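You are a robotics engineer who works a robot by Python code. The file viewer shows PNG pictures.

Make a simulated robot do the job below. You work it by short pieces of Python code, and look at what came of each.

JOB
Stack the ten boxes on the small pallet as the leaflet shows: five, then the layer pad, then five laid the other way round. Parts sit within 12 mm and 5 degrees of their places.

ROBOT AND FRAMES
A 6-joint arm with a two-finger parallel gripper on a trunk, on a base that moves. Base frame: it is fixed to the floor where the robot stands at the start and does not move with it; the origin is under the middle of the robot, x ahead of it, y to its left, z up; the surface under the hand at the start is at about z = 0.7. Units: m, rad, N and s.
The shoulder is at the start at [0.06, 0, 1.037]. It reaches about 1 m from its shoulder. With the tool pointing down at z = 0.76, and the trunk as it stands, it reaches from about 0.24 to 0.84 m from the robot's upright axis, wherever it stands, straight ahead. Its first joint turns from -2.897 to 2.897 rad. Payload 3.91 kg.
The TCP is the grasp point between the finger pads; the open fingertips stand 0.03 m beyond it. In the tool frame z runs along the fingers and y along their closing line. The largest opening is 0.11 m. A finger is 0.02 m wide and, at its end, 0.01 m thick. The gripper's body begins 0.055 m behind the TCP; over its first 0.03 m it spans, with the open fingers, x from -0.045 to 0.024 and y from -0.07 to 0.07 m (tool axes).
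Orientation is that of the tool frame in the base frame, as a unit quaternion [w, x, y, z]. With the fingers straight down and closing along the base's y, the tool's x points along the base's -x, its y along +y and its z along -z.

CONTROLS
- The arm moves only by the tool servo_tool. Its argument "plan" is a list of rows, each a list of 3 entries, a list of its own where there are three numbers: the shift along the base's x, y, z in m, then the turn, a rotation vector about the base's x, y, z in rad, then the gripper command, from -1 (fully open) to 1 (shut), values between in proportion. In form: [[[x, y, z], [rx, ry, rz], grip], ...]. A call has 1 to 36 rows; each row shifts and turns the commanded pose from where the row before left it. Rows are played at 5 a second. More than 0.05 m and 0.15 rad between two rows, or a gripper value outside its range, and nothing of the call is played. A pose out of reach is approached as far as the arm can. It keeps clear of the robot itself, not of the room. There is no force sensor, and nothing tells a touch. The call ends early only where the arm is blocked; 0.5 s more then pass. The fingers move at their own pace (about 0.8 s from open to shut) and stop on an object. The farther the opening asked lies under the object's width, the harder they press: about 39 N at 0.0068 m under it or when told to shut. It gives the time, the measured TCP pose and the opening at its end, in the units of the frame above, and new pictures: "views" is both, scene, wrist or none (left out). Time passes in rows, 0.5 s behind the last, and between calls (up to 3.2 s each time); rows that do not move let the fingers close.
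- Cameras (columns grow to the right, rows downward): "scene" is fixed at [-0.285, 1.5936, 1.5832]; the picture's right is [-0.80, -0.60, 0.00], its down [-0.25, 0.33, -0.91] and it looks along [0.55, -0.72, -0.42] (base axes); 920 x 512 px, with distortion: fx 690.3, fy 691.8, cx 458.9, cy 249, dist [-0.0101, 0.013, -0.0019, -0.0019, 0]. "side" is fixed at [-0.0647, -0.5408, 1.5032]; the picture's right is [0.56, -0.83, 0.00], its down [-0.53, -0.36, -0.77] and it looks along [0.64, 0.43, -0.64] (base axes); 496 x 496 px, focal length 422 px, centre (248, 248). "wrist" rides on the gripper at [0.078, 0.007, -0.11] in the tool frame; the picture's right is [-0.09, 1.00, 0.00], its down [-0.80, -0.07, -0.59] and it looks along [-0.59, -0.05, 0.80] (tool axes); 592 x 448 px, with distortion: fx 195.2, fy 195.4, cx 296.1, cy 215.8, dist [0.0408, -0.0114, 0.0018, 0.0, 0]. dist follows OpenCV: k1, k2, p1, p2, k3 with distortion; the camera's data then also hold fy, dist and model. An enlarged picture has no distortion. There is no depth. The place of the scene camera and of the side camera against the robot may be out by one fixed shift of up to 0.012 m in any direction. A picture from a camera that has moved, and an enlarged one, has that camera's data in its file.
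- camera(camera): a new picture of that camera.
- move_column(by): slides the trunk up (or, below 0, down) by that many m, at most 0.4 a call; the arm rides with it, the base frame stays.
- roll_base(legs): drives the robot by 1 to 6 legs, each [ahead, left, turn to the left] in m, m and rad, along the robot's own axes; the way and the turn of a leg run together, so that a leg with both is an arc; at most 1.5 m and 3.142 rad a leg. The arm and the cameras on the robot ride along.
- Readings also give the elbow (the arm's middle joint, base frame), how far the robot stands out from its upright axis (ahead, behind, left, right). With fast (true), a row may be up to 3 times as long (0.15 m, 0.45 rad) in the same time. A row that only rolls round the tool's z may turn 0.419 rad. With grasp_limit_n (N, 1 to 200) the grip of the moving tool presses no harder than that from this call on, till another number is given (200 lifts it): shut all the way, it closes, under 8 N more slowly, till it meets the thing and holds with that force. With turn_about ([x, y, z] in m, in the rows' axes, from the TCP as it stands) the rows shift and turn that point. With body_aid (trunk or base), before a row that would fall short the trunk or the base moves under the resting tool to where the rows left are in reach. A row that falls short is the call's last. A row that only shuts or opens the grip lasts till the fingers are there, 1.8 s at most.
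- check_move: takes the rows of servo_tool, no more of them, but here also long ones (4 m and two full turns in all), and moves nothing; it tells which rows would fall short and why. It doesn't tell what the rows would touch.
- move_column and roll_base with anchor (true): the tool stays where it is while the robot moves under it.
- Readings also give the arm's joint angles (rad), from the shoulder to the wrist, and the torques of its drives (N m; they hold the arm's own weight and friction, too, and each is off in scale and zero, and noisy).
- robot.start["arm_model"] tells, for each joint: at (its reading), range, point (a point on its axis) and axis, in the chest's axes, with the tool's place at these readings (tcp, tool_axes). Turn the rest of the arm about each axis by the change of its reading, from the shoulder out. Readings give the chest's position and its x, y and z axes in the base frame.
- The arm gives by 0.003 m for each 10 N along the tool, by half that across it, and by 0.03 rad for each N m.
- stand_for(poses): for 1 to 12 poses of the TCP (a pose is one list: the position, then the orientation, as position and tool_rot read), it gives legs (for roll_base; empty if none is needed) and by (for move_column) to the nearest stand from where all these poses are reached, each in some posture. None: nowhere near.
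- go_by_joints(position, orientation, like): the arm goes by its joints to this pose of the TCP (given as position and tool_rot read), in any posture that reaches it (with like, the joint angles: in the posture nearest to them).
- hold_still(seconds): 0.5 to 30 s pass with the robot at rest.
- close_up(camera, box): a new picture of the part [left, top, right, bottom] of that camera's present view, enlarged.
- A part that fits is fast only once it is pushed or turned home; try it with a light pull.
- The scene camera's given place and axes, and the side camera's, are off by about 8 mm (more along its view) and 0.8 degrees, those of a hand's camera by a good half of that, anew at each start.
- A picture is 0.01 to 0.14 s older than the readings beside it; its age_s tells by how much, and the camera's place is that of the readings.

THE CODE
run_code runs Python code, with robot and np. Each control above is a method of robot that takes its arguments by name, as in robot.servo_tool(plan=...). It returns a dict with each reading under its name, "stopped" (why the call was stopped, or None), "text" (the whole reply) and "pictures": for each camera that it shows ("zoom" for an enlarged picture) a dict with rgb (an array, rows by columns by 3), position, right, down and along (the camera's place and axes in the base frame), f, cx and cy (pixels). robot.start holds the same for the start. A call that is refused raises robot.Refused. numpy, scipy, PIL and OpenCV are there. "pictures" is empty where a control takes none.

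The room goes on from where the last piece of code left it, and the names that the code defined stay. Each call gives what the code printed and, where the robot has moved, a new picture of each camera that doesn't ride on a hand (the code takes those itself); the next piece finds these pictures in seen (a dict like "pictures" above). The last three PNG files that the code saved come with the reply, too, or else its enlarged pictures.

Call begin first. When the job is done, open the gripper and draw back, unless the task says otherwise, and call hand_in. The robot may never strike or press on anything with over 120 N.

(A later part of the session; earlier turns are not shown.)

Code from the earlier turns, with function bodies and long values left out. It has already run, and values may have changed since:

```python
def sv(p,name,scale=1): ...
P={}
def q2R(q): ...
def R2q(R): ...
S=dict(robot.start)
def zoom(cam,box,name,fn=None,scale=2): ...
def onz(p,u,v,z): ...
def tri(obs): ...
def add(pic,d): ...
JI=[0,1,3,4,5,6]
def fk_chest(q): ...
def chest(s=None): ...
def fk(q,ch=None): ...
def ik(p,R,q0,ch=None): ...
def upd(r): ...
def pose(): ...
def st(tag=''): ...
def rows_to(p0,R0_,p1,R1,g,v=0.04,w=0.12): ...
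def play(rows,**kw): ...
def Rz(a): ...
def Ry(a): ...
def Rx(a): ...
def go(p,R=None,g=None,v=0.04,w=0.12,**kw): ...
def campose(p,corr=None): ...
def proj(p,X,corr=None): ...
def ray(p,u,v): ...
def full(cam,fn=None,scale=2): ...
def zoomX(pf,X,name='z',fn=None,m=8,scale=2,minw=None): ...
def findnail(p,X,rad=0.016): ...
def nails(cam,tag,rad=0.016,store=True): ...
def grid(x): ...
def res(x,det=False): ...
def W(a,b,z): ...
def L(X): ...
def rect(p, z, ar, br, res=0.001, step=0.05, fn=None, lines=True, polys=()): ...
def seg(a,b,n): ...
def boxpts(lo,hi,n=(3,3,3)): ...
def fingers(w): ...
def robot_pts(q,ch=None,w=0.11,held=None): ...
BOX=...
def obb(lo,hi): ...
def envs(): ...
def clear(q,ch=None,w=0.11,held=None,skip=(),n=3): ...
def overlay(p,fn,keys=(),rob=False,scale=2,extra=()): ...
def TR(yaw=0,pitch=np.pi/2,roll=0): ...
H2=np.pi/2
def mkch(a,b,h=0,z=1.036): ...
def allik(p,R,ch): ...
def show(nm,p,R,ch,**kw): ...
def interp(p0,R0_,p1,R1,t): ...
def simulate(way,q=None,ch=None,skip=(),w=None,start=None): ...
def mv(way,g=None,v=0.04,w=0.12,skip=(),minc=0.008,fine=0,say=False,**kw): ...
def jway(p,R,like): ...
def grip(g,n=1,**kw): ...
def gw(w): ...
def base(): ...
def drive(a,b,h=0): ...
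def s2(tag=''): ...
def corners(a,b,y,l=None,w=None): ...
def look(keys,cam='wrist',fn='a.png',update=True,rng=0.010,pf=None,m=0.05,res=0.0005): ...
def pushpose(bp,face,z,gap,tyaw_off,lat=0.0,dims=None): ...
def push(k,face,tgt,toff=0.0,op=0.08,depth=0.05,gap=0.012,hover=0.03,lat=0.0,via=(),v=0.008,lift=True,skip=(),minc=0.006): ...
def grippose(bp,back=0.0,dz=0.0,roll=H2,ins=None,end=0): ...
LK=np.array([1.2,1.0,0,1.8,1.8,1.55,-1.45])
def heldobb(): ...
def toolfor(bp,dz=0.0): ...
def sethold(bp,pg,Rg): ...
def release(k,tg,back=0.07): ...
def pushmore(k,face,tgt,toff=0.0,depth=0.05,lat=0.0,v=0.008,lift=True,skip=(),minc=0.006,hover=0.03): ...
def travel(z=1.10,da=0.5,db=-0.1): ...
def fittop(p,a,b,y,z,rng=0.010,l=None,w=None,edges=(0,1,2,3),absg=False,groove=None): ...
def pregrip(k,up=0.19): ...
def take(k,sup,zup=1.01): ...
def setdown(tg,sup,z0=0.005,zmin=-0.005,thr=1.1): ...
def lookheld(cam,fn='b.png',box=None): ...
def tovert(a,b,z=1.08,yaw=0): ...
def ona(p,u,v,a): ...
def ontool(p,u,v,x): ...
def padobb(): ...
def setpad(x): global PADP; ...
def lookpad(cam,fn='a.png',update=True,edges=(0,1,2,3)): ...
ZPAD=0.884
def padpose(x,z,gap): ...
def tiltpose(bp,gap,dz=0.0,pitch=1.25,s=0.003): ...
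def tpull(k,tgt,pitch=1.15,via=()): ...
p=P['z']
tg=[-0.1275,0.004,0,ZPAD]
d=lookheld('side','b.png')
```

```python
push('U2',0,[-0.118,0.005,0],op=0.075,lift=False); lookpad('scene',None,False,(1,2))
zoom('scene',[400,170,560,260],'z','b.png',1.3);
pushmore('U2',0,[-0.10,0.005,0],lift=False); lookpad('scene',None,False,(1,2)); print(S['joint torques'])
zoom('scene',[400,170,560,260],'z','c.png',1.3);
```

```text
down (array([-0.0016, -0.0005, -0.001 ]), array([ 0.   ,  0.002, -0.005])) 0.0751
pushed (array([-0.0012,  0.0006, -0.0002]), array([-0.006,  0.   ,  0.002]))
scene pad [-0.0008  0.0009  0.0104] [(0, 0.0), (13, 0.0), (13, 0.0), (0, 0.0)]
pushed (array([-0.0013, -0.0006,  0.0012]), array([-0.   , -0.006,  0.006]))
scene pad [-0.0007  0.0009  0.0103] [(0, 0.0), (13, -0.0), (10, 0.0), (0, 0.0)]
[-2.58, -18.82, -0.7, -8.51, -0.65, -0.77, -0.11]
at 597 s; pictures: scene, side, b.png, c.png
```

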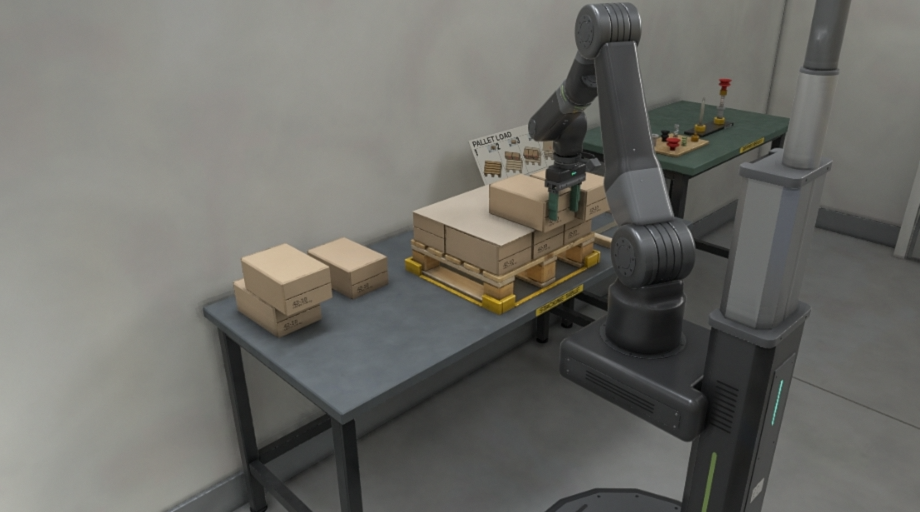

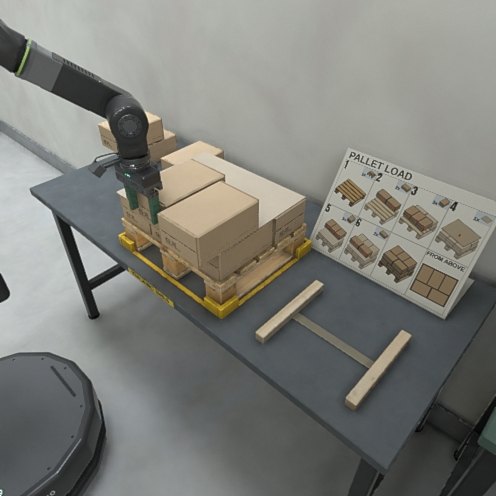

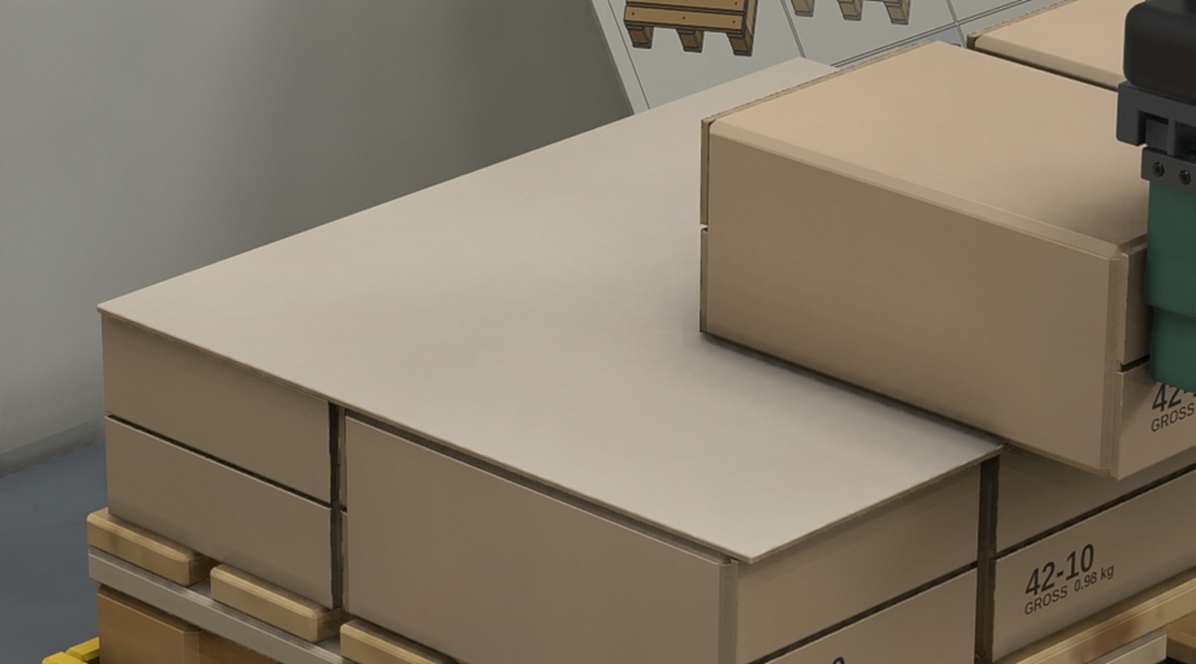

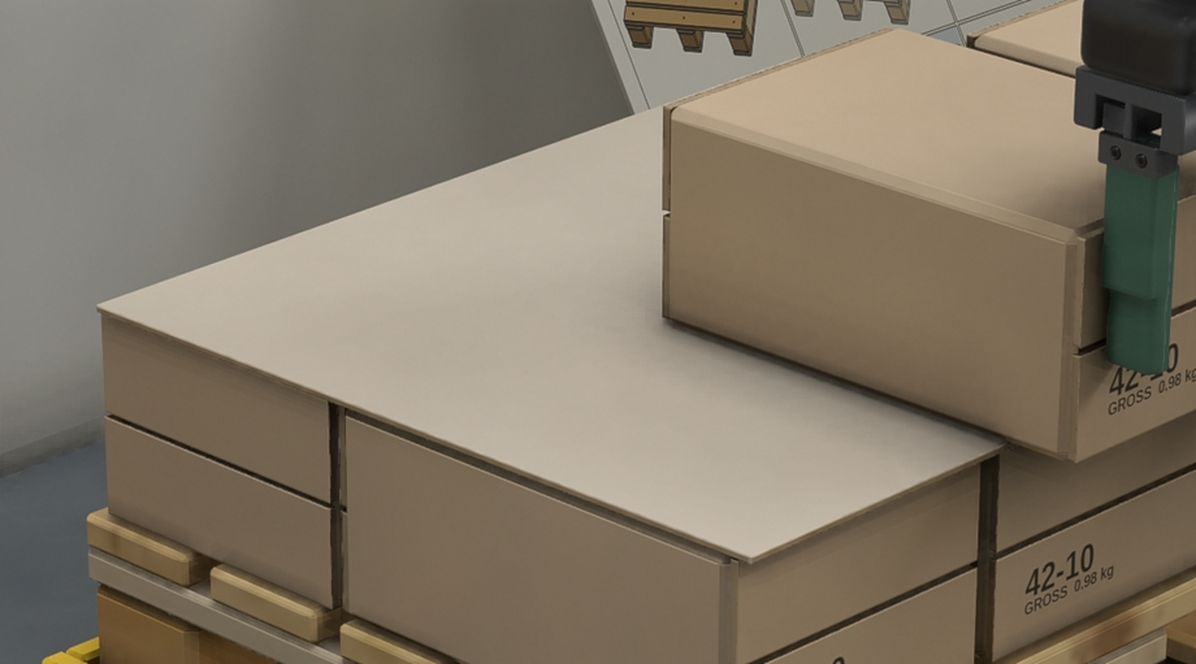

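```python
pushmore('U2',0,[-0.03,0.004,0],lift=False); lookpad('scene',None,False,(1,2))
pushmore('U2',0,[0.03,0.002,0],lift=False); lookpad('scene',None,False,(1,2)); look(['U2'],'scene',None,update=False,rng=0.007)
pushmore('U2',0,[0.0655,0.001,0]); 
mv((W(-0.05,0.1,1.12),TR()),g=-1); drive(-0.60,0.0,0)
mv((W(0.0,-0.05,1.2),TR())); look(['U2','U1'],'wrist','a.png',rng=0.007); lookpad('scene',None,False,(1,2))
```

```text
pushed (array([ 0.0014, -0.0005,  0.0008]), array([ 0.   ,  0.002, -0.006]))
scene pad [-0.0005  0.0011  0.0111] [(0, 0.0), (13, -0.0), (8, 0.0), (0, 0.0)]
pushed (array([-0.0007,  0.0003, -0.0016]), array([0.002, 0.002, 0.004]))
scene pad [-0.0002  0.001   0.0111] [(0, 0.0), (13, 0.0), (6, 0.0), (0, 0.0)]
scene U2 [ 0.0335  0.0015 -0.0061] deg -0.4 d [ 0.0035 -0.0005 -0.0061] [(0, 0.0), (13, -0.0), (10, 0.0), (1, 5.3)]
pushed (array([-0.0003,  0.0019, -0.0002]), array([ 0.002,  0.004, -0.004]))
base [-0.5986 -0.005  -0.0212] odo [0.1022, 0.1674, -0.177]
wrist U2 [ 0.0674 -0.0002  0.0008] deg 0.0 d [ 0.0019 -0.0012  0.0008] [(13, -0.1), (12, -2.1), (11, -0.2), (11, -0.7)]
wrist U1 [-0.1271 -0.1344  0.0043] deg 0.2 d [ 0.0008 -0.0012  0.0037] [(0, 0.0), (8, 0.1), (13, -0.1), (9, 0.1)]
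scene pad [-0.      0.0009  0.0107] [(0, 0.0), (13, 0.0), (5, 0.0), (0, 0.0)]
at 609 s; pictures: scene, side, a.png
```

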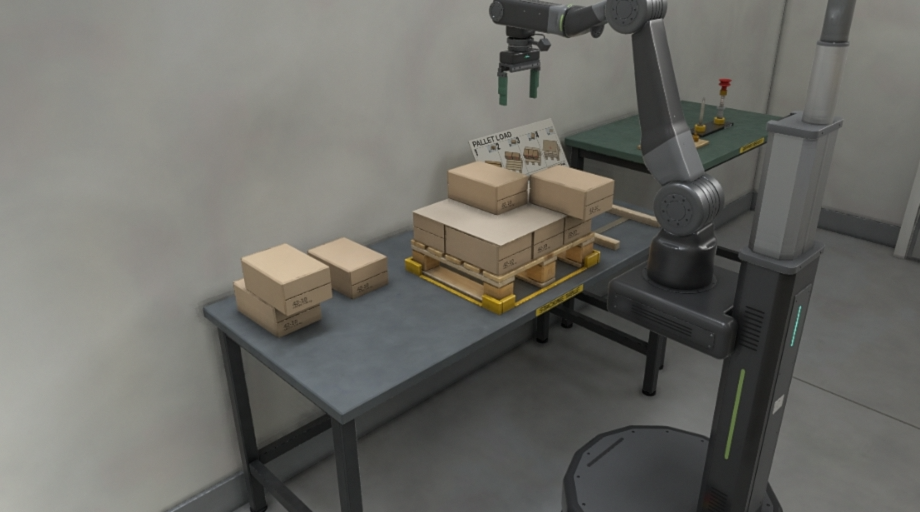

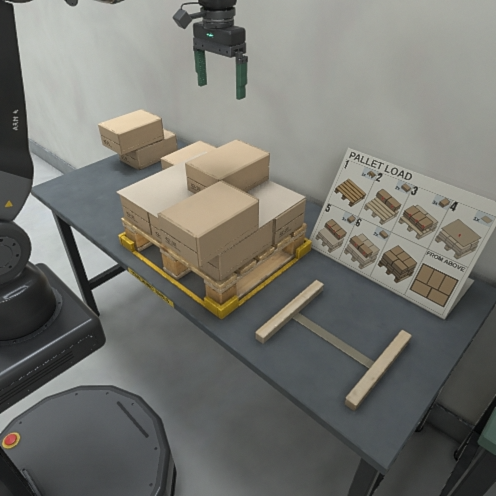

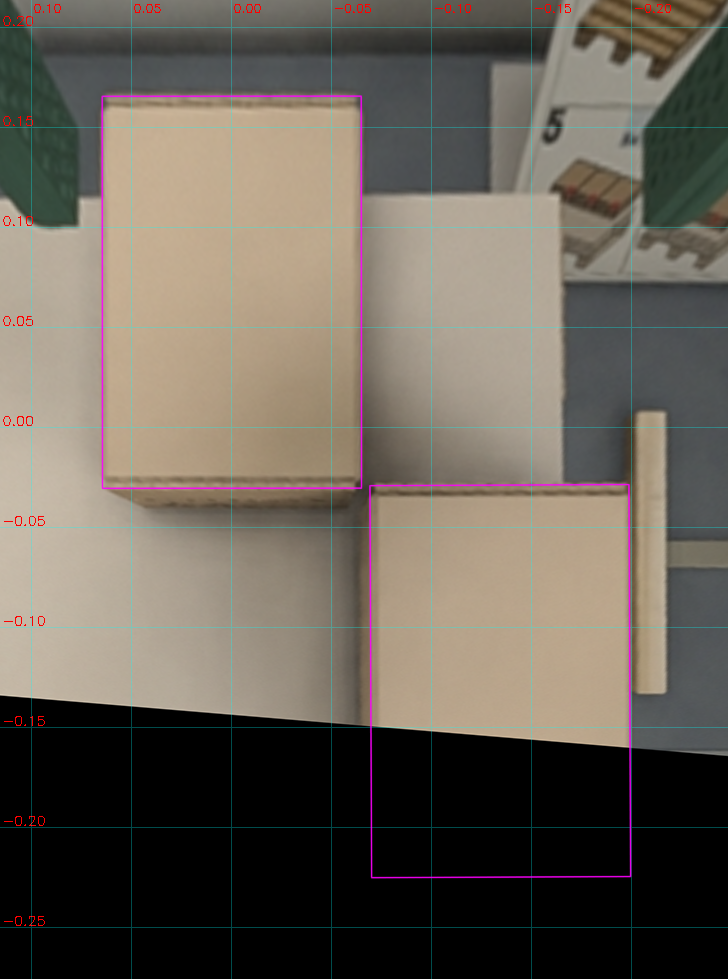

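```python
push('U1',0,[-0.11,-0.1352,0.0],op=0.075,lift=False); lookpad('scene',None,False,(1,2)); print(S['joint torques'])
pushmore('U1',0,[-0.02,-0.1345,0],lift=False); lookpad('scene',None,False,(1,2)); look(['U2'],'scene',None,update=False,rng=0.007)
pushmore('U1',0,[0.0650,-0.1325,0])
mv((W(0.03,-0.07,1.2),TR()),g=-1); look(['U2','U1'],'wrist','a.png',rng=0.006); lookpad('scene',None,False,(0,1,2))
```

```text
down (array([-0.0002, -0.0006, -0.0015]), array([ 0.002, -0.002,  0.004])) 0.0749
pushed (array([-0.0012,  0.    , -0.0005]), array([-0.002,  0.006,  0.002]))
scene pad [-0.     0.001  0.011] [(0, 0.0), (13, 0.0), (5, 0.0), (0, 0.0)]
[-1.68, -11.95, -0.7, -7.86, -0.86, -1.15, -0.13]
pushed (array([0.0002, 0.0017, 0.0007]), array([0.004, 0.002, 0.   ]))
scene pad [-0.      0.0011  0.0122] [(0, 0.0), (13, 0.0), (5, 0.0), (0, 0.0)]
scene U2 [ 0.0721  0.0007 -0.0015] deg -0.1 d [ 0.0047  0.0009 -0.0023] [(13, 0.3), (13, 0.3), (13, 0.4), (0, 5.4)]
pushed (array([ 0.0009, -0.0011,  0.    ]), array([-0.   , -0.004,  0.002]))
wrist U2 [0.0662 0.0001 0.0042] deg 0.2 d [-0.0012  0.0003  0.0034] [(13, 0.0), (11, -1.7), (13, 0.0), (13, -0.4)]
wrist U1 [ 0.0667 -0.1333  0.0047] deg 0.3 d [ 0.0017 -0.0008  0.0047] [(13, 0.1), (13, 0.1), (13, 0.1), (12, 0.1)]
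scene pad [-0.      0.001   0.0125] [(13, 0.1), (13, 0.0), (5, 0.2), (0, 0.0)]
at 626 s; pictures: scene, side, a.png
```

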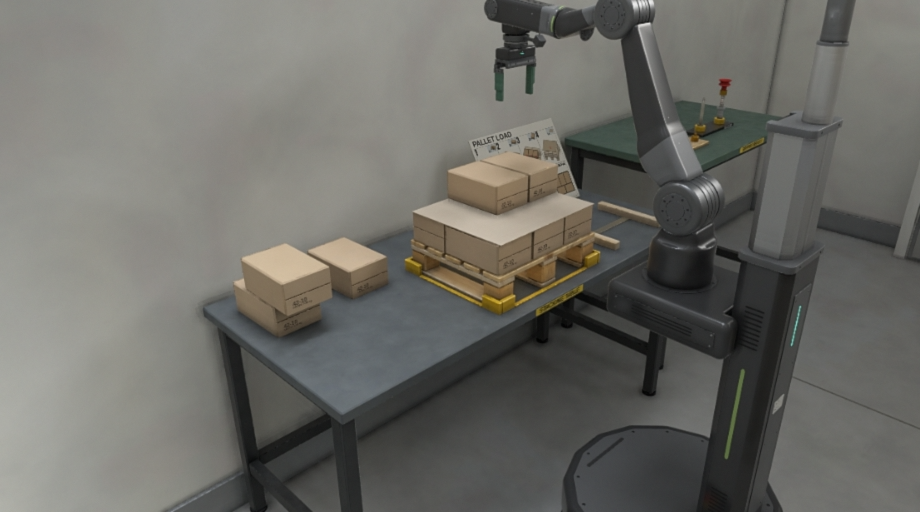

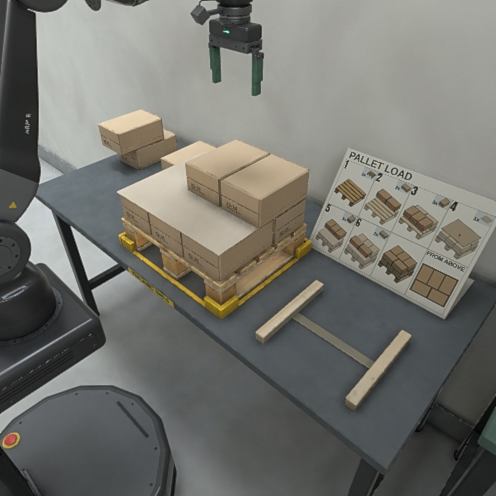

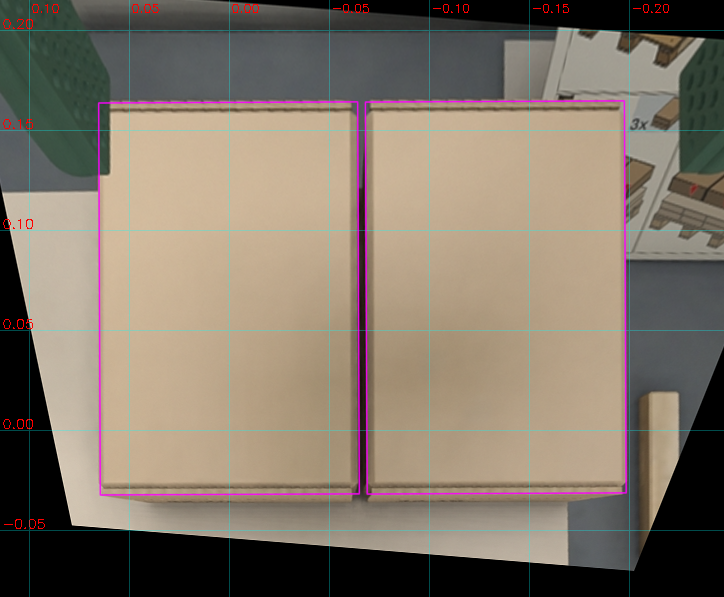

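```python
setpad([-0.002,0.003,0.010])
travel(1.17,0.55,-0.25); drive(-0.58,0.93,0)
mv((W(0.05,0.6,1.10),TR(0,1.3))); look(['Et'],'wrist',None,rng=0.006)
pregrip('Et',0.26)
```

```text
base [-0.5687  0.9328 -0.0408] odo [0.2799, 1.0889, -0.197]
wrist Et [0.1588 0.6056 0.0006] deg 0.0 d [ 0.0038 -0.0003  0.0004] [(13, 0.1), (13, 0.1), (13, 0.1), (13, 0.1)]
(array([-0.0023, -0.0023, -0.0011]), array([0.   , 0.006, 0.002]))
(array([0.0012, 0.0003, 0.0008]), array([ 0.002, -0.006,  0.008]))
 t 642.5 L [0.005  0.6059 0.8271] z [0.9999 0.0083 0.0058] y [-0.0058 -0.0025  1.    ] w 0.1097 q [ 0.855  1.304  1.436  2.203  1.332 -1.25 ]
at 643 s; pictures: scene, side, b.png
```

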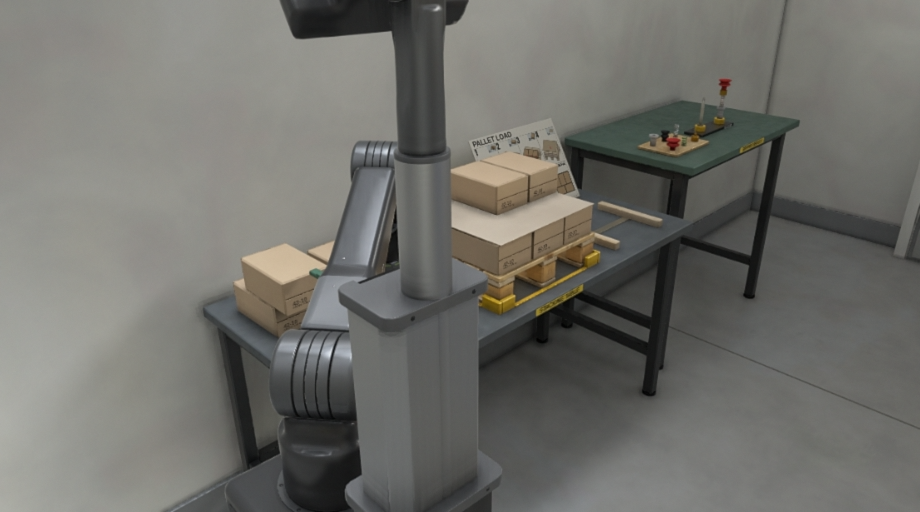

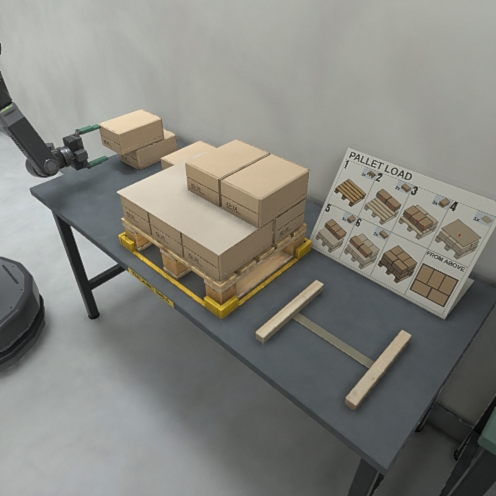

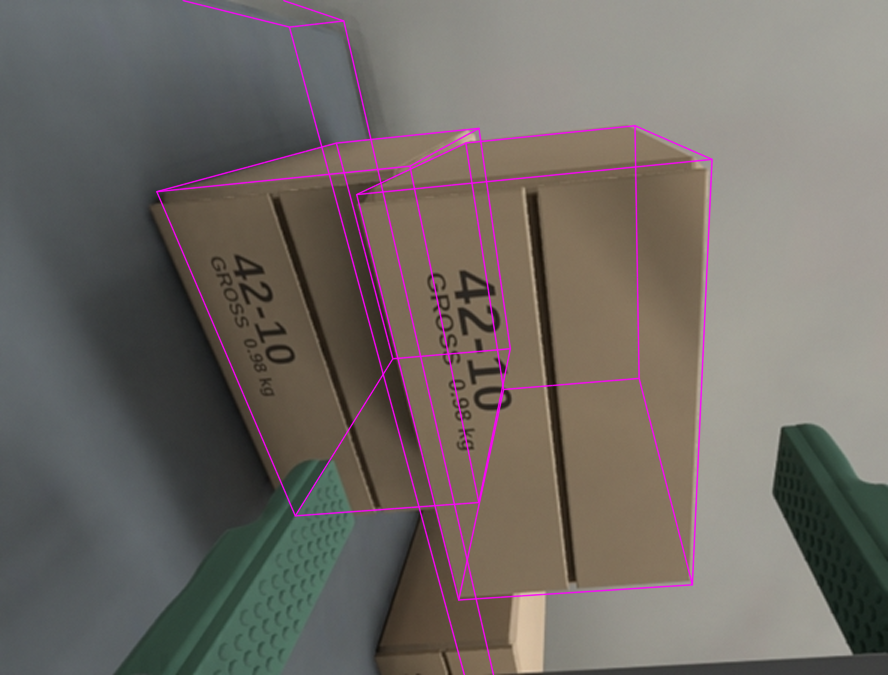

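```python
take('Et',['Eb'],1.08)
print(mv(toolfor([-0.04,0.66,0,1.035]),v=0.03,w=0.08,minc=0.02))
drive(-0.68,0.41,0)
tg=[-0.1285,0.137,0,ZPAD]
print(mv(toolfor([tg[0],tg[1]+0.004,0,ZPAD],0.11),v=0.02,w=0.08,fine=2,say=True)); s2()
d=lookheld('side','b.png'); assert abs(d[1])<0.005
print(mv(toolfor([tg[0],tg[1]+0.003,0,ZPAD],0.015),v=0.012,fine=1,minc=0.005))
setdown(tg,['pad','L4','L3','L5'],z0=0.005,zmin=-0.005); release('U3',tg)
tovert(-0.12,0.12,1.16)
look(['U3'],'wrist','a.png',rng=0.007);
```

```text
(array([-0.0013,  0.0012, -0.0017]), array([-0.003,  0.001, -0.003]))
w 0.0835
w 0.0836 [-1.06, -32.17, -0.94, -7.69, 1.73, 3.7, -0.26]
 t 650.4 L [0.0802 0.6087 1.0804] z [ 1.     -0.0037  0.0083] y [-0.0083  0.0034  1.    ] w 0.0836 q [ 0.723  0.784  1.41   2.131  0.949 -0.817]
(array([-0.0045, -0.0014, -0.0005]), array([ 0.003, -0.005,  0.008]))
base [-0.6816  0.4025  0.0011] odo [0.086, 0.5852, -0.159]
{'q': array([ 0.9943,  0.6903,  0.    ,  1.9003,  2.0799,  1.2798, -1.0972]), 'err': np.float64(0.0), 'jump': np.float64(0.07), 'lim': np.float64(0.73), 'cl': [(('held', 'U2'), 0.0284), (('finger', 'pad'), 0.1022), (('finger', 'L5'), 0.1059)]}
(array([ 0.0016,  0.0003, -0.0005]), array([ 0.001, -0.003,  0.008]))
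 t 658.1 L [-0.2077  0.1413  1.0356] z [1.     0.0052 0.0029] y [-0.0029 -0.0012  1.    ] w 0.0836 q [ 0.993  0.696  1.897  2.079  1.286 -1.098]
side held [-0.1317  0.1432  0.0095] d [-0.0048  0.0013  0.0019] [(0, -3.9), (13, 0.2), (13, -0.1), (0, 4.8)]
(array([0.0009, 0.0006, 0.0005]), array([-0.003,  0.001, -0.004]))
(array([0.0008, 0.    , 0.0011]), array([-0.002,  0.   ,  0.005]))
setdown [(0.0042, 0.1), (0.0011, 0.2), (-0.0004, 0.37), (-0.0007, 1.29)]
wrist U3 [-0.1306  0.1369  0.0055] deg 0.3 d [-0.0021 -0.0001  0.0055] [(13, -0.2), (13, -0.3), (13, -0.2), (9, -0.6)]
at 674 s; pictures: scene, side, b.png, a.png
```

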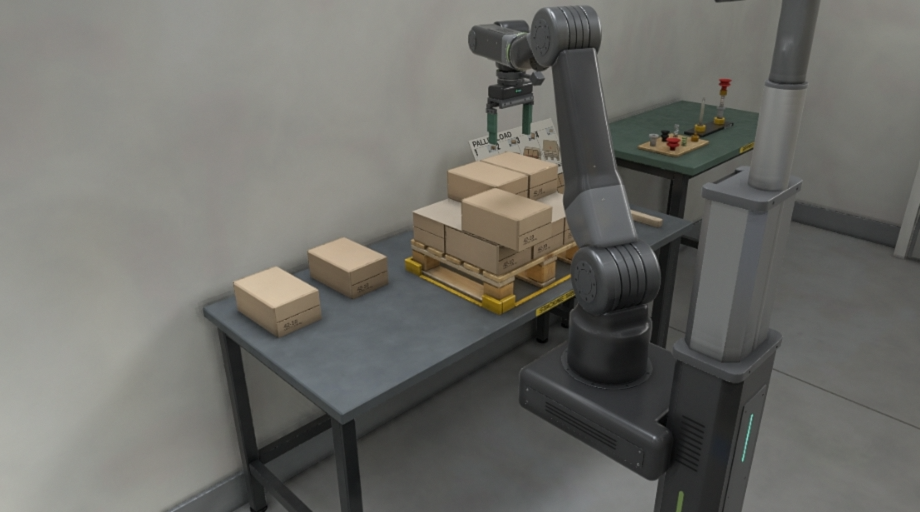

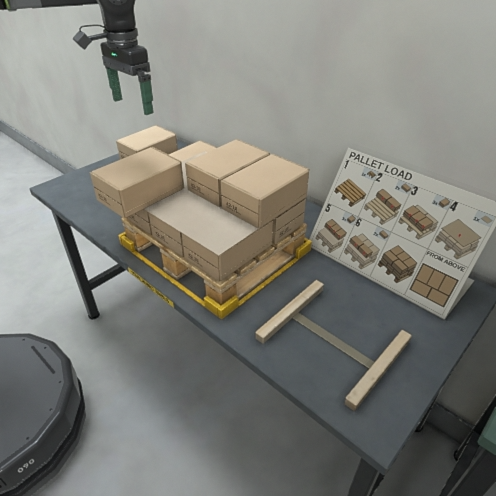

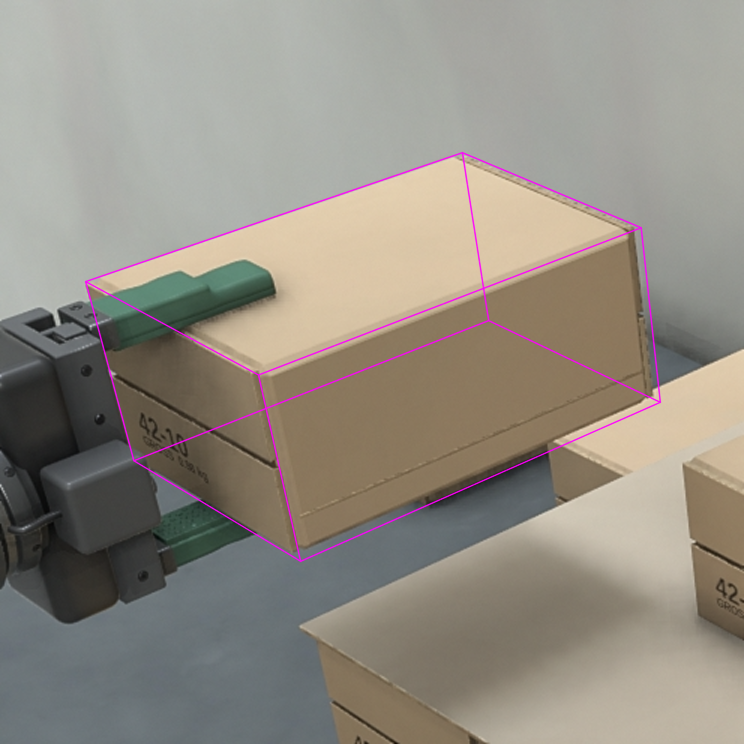

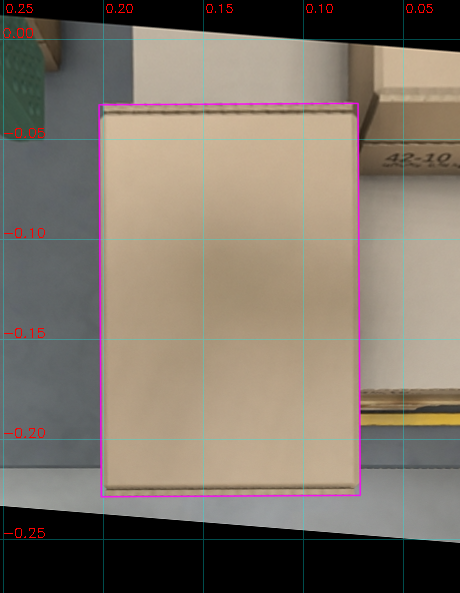

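```python
push('U3',0,[-0.10,0.137,0.0],op=0.075,lift=False); print(S['joint torques'])
pushmore('U3',0,[-0.02,0.136,0],lift=False); lookpad('side',None,False,(0,3))
pushmore('U3',0,[0.0650,0.1335,0])
mv((W(-0.08,0.25,1.17),TR()),g=-1); drive(-0.58,0.12,0)
mv((W(0.03,0.0,1.23),TR())); look(['U3','U2','U1'],'wrist','a.png',rng=0.005); lookpad('scene',None,False,(0,1,3)); lookpad('side',None,False,(0,1,3))
```

```text
down (array([-0.0001, -0.0005,  0.0005]), array([-0.002, -0.002,  0.005])) 0.0751
pushed (array([-0.001 ,  0.0016,  0.001 ]), array([-0.002,  0.002, -0.006]))
[-1.31, -18.94, -0.79, -8.27, -0.61, -0.81, -0.04]
pushed (array([ 0.0008, -0.0013, -0.0005]), array([ 0.006, -0.006, -0.002]))
side pad [-0.0011  0.0032  0.0095] [(13, -0.1), (0, 0.0), (0, 0.0), (7, 0.4)]
pushed (array([-0.0007,  0.0015, -0.0013]), array([-0.006, -0.004,  0.   ]))
base [-0.5805  0.1252  0.005 ] odo [0.1461, 0.2948, -0.154]
wrist U3 [ 0.0637  0.1329 -0.0002] deg -0.0 d [-0.0013 -0.0006 -0.0002] [(13, -0.2), (13, -0.1), (9, -0.5), (13, -0.1)]
wrist U2 [ 0.0676 -0.0021 -0.0019] deg -0.1 d [ 0.0014 -0.0022 -0.0061] [(13, -0.3), (13, 0.1), (13, -0.3), (13, 0.1)]
wrist U1 [ 0.0676 -0.1356  0.0022] deg 0.1 d [ 0.0009 -0.0023 -0.0025] [(13, -0.2), (13, 0.0), (11, -0.2), (9, 0.1)]
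scene pad [0.0002 0.0003 0.008 ] [(13, 0.0), (12, -0.6), (0, 0.0), (7, -0.2)]
side pad [-0.0007  0.0036  0.0061] [(13, -0.0), (5, 0.6), (0, 0.0), (7, 0.5)]
at 692 s; pictures: scene, side, a.png
```

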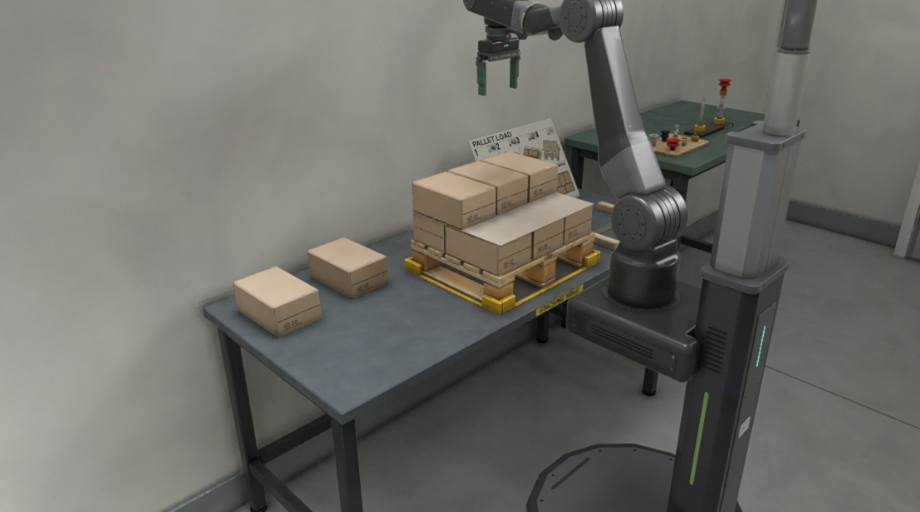

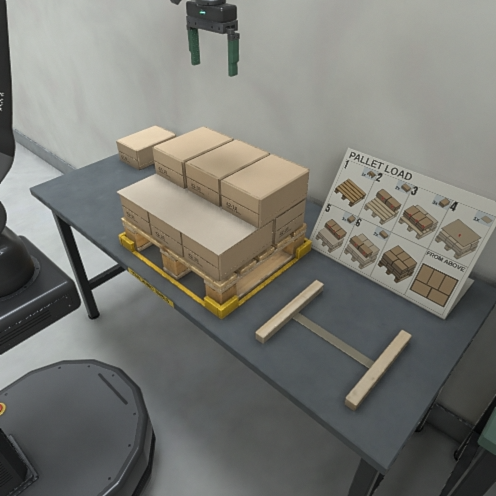

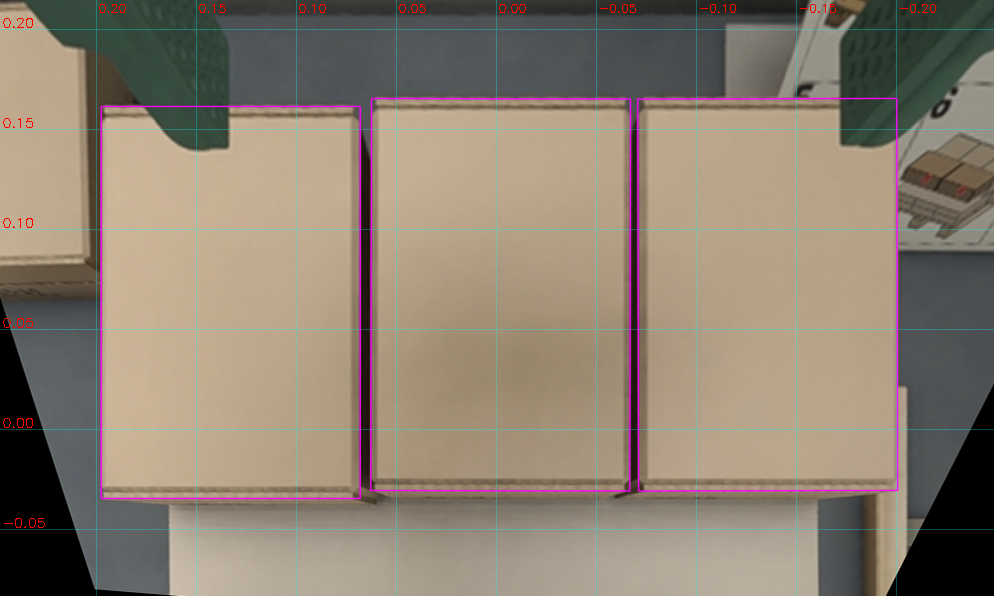

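```python
BOX['U3'][:3]=[0.063,0.134,0]; BOX['U2'][:3]=[0.0668,-0.0005,0]; BOX['U1'][:3]=[0.067,-0.134,0.003]
push('U3',0,[0.0668,0.134,0.0],op=0.075,v=0.004)
mv((W(0.03,0.05,1.2),TR()),g=-1); look(['U3','U2'],'wrist',None,rng=0.005)
mv((W(0.0,0.15,1.15),TR())); drive(-0.52,0.42,0)
mv([(W(0.12,0.47,1.10),TR(0,1.3)),(W(0.19,0.48,1.0),TR(0,1.35))],fine=1); look(['Db','Eb'],'wrist','a.png');
```

```text
down (array([0.0001, 0.001 , 0.0002]), array([-0.005, -0.008, -0.002])) 0.0751
pushed (array([-0.0008, -0.0007,  0.0008]), array([0.004, 0.004, 0.002]))
wrist U3 [0.0664 0.1348 0.0045] deg 0.3 d [-0.0004  0.0008  0.0045] [(13, -0.1), (11, 0.0), (11, -0.1), (13, 0.0)]
wrist U2 [ 0.0658 -0.001  -0.0015] deg -0.1 d [-0.001  -0.0005 -0.0015] [(13, -0.1), (13, 0.1), (13, -0.1), (13, 0.1)]
base [-0.5224  0.4147  0.0096] odo [0.2469, 0.5692, -0.142]
wrist Db [0.2448 0.3687 0.0285] deg 1.6 d [-0.0057  0.0017  0.0235] [(13, -0.3), (13, -0.2), (12, -0.3), (13, -0.2)]
wrist Eb [0.2157 0.6076 0.0199] deg 1.1 d [-0.0063 -0.0004  0.0039] [(13, -0.3), (13, -0.2), (13, -0.3), (13, -0.2)]
at 709 s; pictures: scene, side, a.png
```

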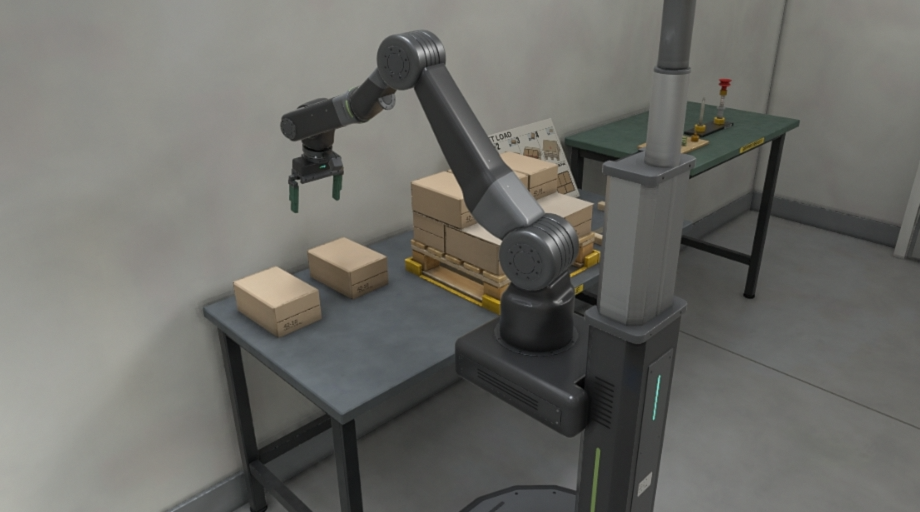

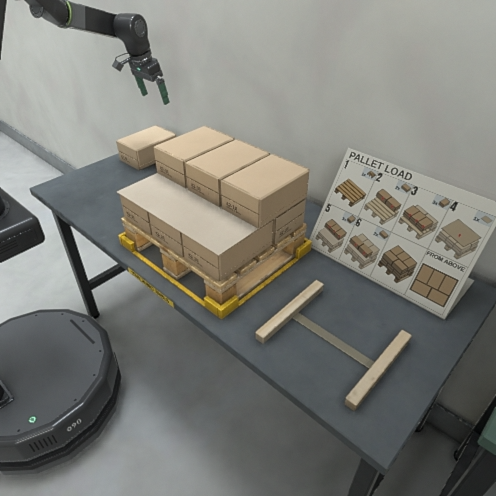

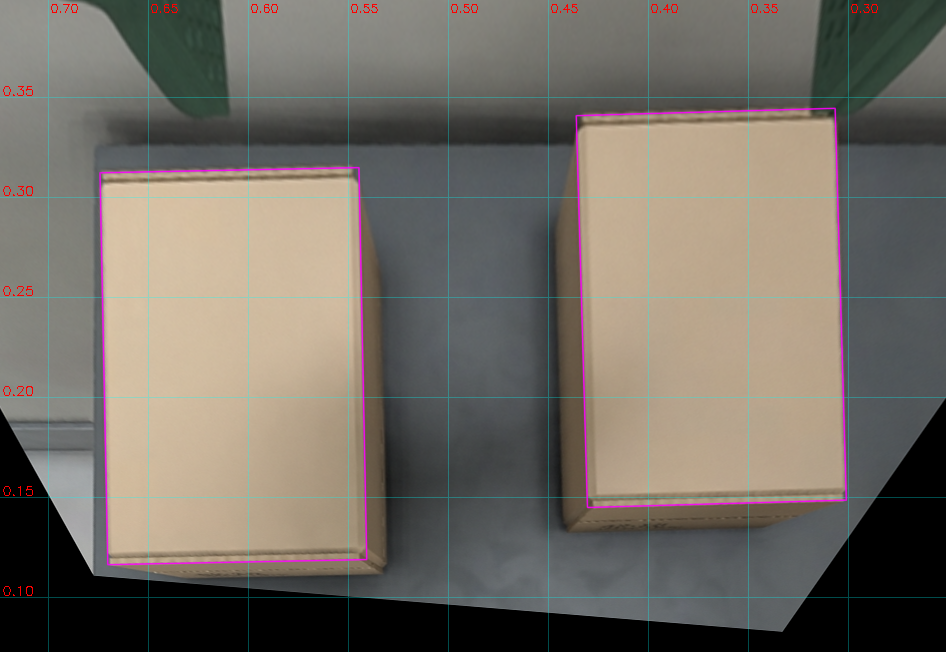

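```python
BOX['Db'][0]=0.2475; BOX['Eb'][0]=0.2185
tpull('Db',[0.02,0.385,0.0])
p,R=pose(); mv((p+[0,0,0.04],R))
tpull('Eb',[0.02,0.605,0.0])
mv((W(0.0,0.49,1.05),TR()),g=-1); look(['Db','Eb'],'wrist','a.png');
```

```text
down (array([ 0.0001, -0.0013, -0.0001]), array([ 0.004,  0.001, -0.004]))
pulled (array([0.0005, 0.0008, 0.0016]), array([-0.009,  0.001,  0.001]))
down (array([0.0017, 0.0007, 0.001 ]), array([-0.003,  0.005, -0.001]))
pulled (array([-0.0008,  0.0008,  0.003 ]), array([ 0.002, -0.006,  0.003]))
wrist Db [0.0178 0.3855 0.0201] deg 1.1 d [-0.0022  0.0005  0.0201] [(13, -0.9), (13, -0.3), (13, -0.9), (13, -0.3)]
wrist Eb [0.0164 0.6055 0.0034] deg 0.2 d [-0.0036  0.0005  0.0034] [(13, -0.8), (13, -0.6), (13, -1.2), (13, -0.7)]
at 741 s; pictures: scene, side, a.png
```

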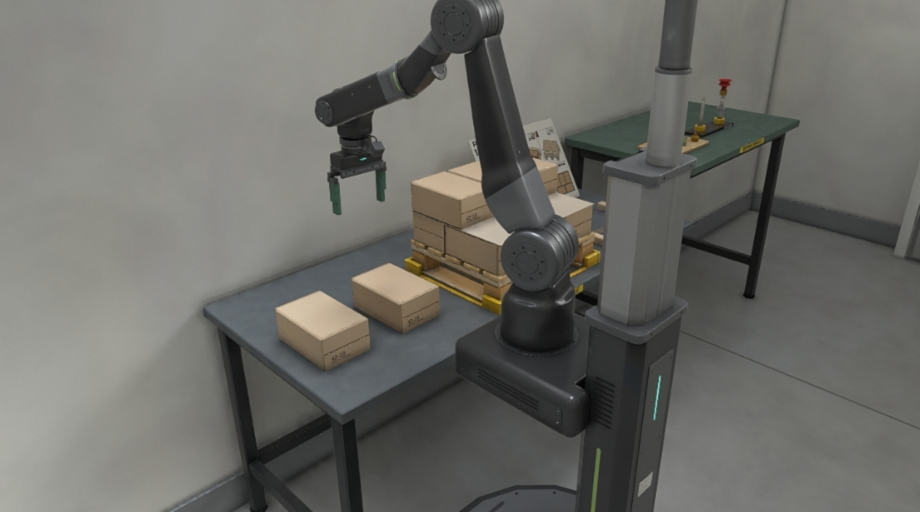

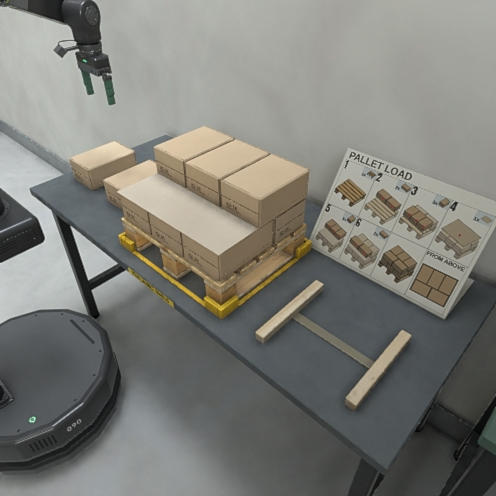

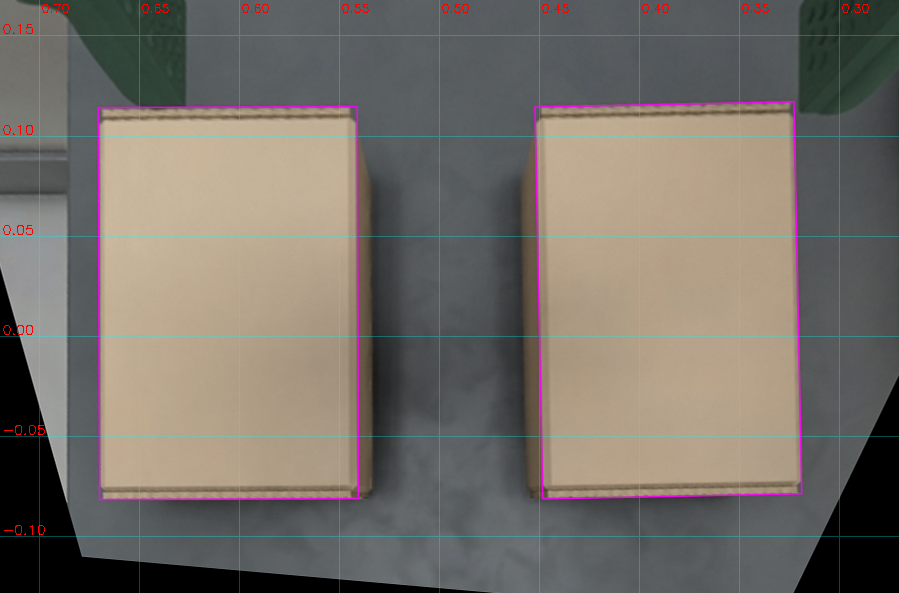

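```python
drive(-0.65,0.50,0)
push('Db',2,[-0.188,0.385,0.005],gap=0.014,v=0.01)
mv((W(-0.17,0.385,1.02),TR()),g=-1)
drive(-0.70,0.66,0)
mv((W(-0.17,0.385,1.00),TR())); look(['Db'],'wrist','a.png')
pregrip('Db',0.27)
```

```text
base [-0.6513  0.4975  0.0096] odo [0.1311, 0.6727, -0.145]
down (array([ 0.0009,  0.0003, -0.0004]), array([ 0.002, -0.   ,  0.004])) 0.08
pushed (array([ 0.0023, -0.0014,  0.0007]), array([ 0.002, -0.002,  0.001]))
base [-0.6995  0.6632  0.008 ] odo [0.108, 0.8462, -0.147]
wrist Db [-0.1864  0.3834  0.0083] deg 0.5 d [ 0.0016 -0.0016  0.0033] [(13, 0.3), (11, 0.1), (13, 0.3), (13, 0.1)]
(array([-0.0007,  0.0004,  0.0007]), array([-0.001, -0.005, -0.001]))
(array([0.0005, 0.0006, 0.0018]), array([ 0.   ,  0.004, -0.   ]))
 t 769.0 L [-0.341   0.3827  0.7439] z [ 1.      0.0083 -0.004 ] y [0.004  0.0003 1.    ] w 0.11 q [ 1.312  1.543  1.653  1.831  1.578 -1.625]
at 769 s; pictures: scene, side, a.png, b.png
```

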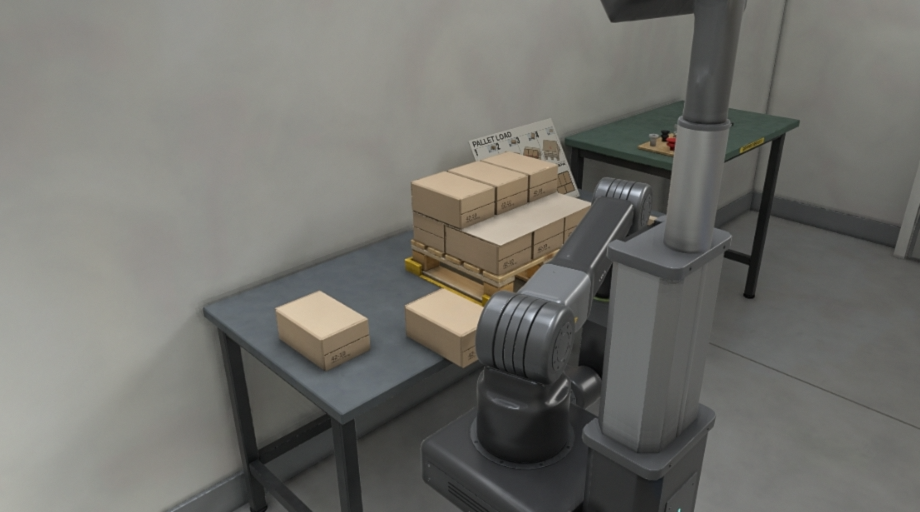

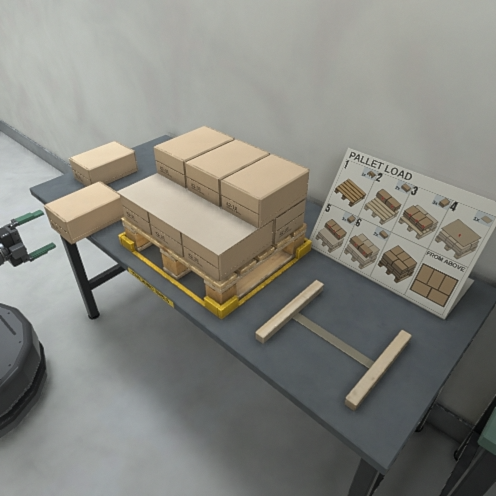

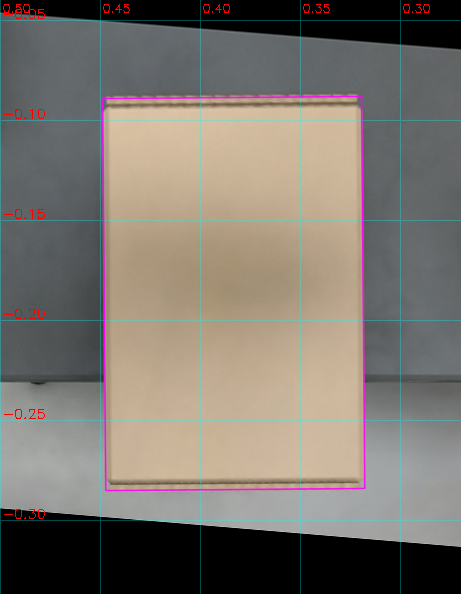

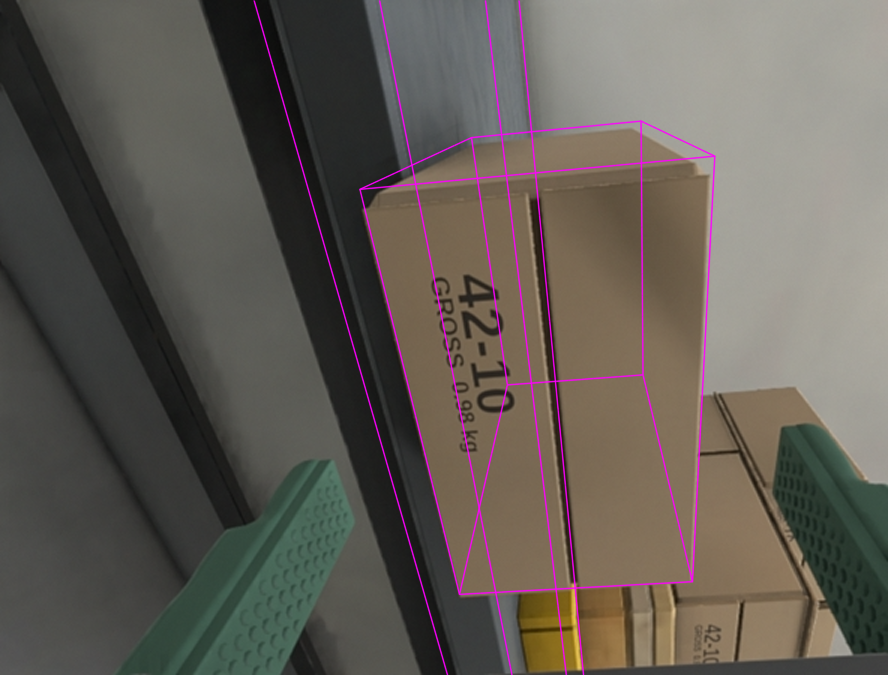

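```python
take('Db',['table'],1.08)
drive(-0.70,-0.15,0)
print(mv(toolfor([-0.13,0.05,H2,1.035]),v=0.03,w=0.08,minc=0.02,say=True))
drive(-0.71,-0.40,0)
tg=[-0.1035,-0.1565,H2,ZPAD]
print(mv(toolfor([tg[0]-0.004,tg[1],H2,ZPAD],0.11),v=0.02,w=0.08,fine=2,say=True)); s2()
d=lookheld('scene','b.png'); full('wrist','a.png',2);
```

```text
(array([-0.0004,  0.0014, -0.0023]), array([0.007, 0.   , 0.001]))
w 0.0832
w 0.0833 [-1.48, -26.23, -0.45, 0.51, 0.12, 3.88, -0.23]
 t 777.4 L [-0.2695  0.3831  1.0782] z [0.9999 0.0062 0.0118] y [-0.0118 -0.003   0.9999] w 0.0833 q [ 1.115  0.562  1.904  1.946  1.302 -0.948]
base [-0.6974 -0.147   0.0111] odo [-0.011, 0.0402, -0.144]
{'q': array([ 0.176 ,  0.8068,  0.    ,  1.3412,  1.4792,  1.7079, -0.5836]), 'err': np.float64(0.0), 'jump': np.float64(0.07), 'lim': np.float64(0.3), 'cl': [(('body', 'U1'), 0.0676), (('held', 'U2'), 0.0682), (('held', 'U1'), 0.0689)]}
(array([-0.0005,  0.002 , -0.0009]), array([-0.012, -0.008, -0.003]))
base [-0.7091 -0.3992  0.0113] odo [-0.0726, -0.2027, -0.152]
{'q': array([ 0.0885,  0.9202,  0.    ,  1.2538,  1.5271,  1.6343, -0.6059]), 'err': np.float64(0.0), 'jump': np.float64(0.04), 'lim': np.float64(0.32), 'cl': [(('held', 'U2'), 0.0278), (('held', 'U1'), 0.0283), (('finger', 'U1'), 0.0706)]}
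(array([-0.0007, -0.0017, -0.0009]), array([-0.01 ,  0.004, -0.003]))
 t 792.0 L [-0.1096 -0.2397  1.0352] z [ 0.003   0.9999 -0.0101] y [0.0021 0.0101 0.9999] w 0.0833 q [ 0.093  0.916  1.257  1.518  1.63  -0.604]
scene held [-0.1071 -0.1628  1.5828] d [ 0.0008 -0.0046  0.015 ] [(2, -1.1), (12, 0.4), (13, -0.0), (1, 4.6)]
at 792 s; pictures: scene, side, b.png, a.png
```

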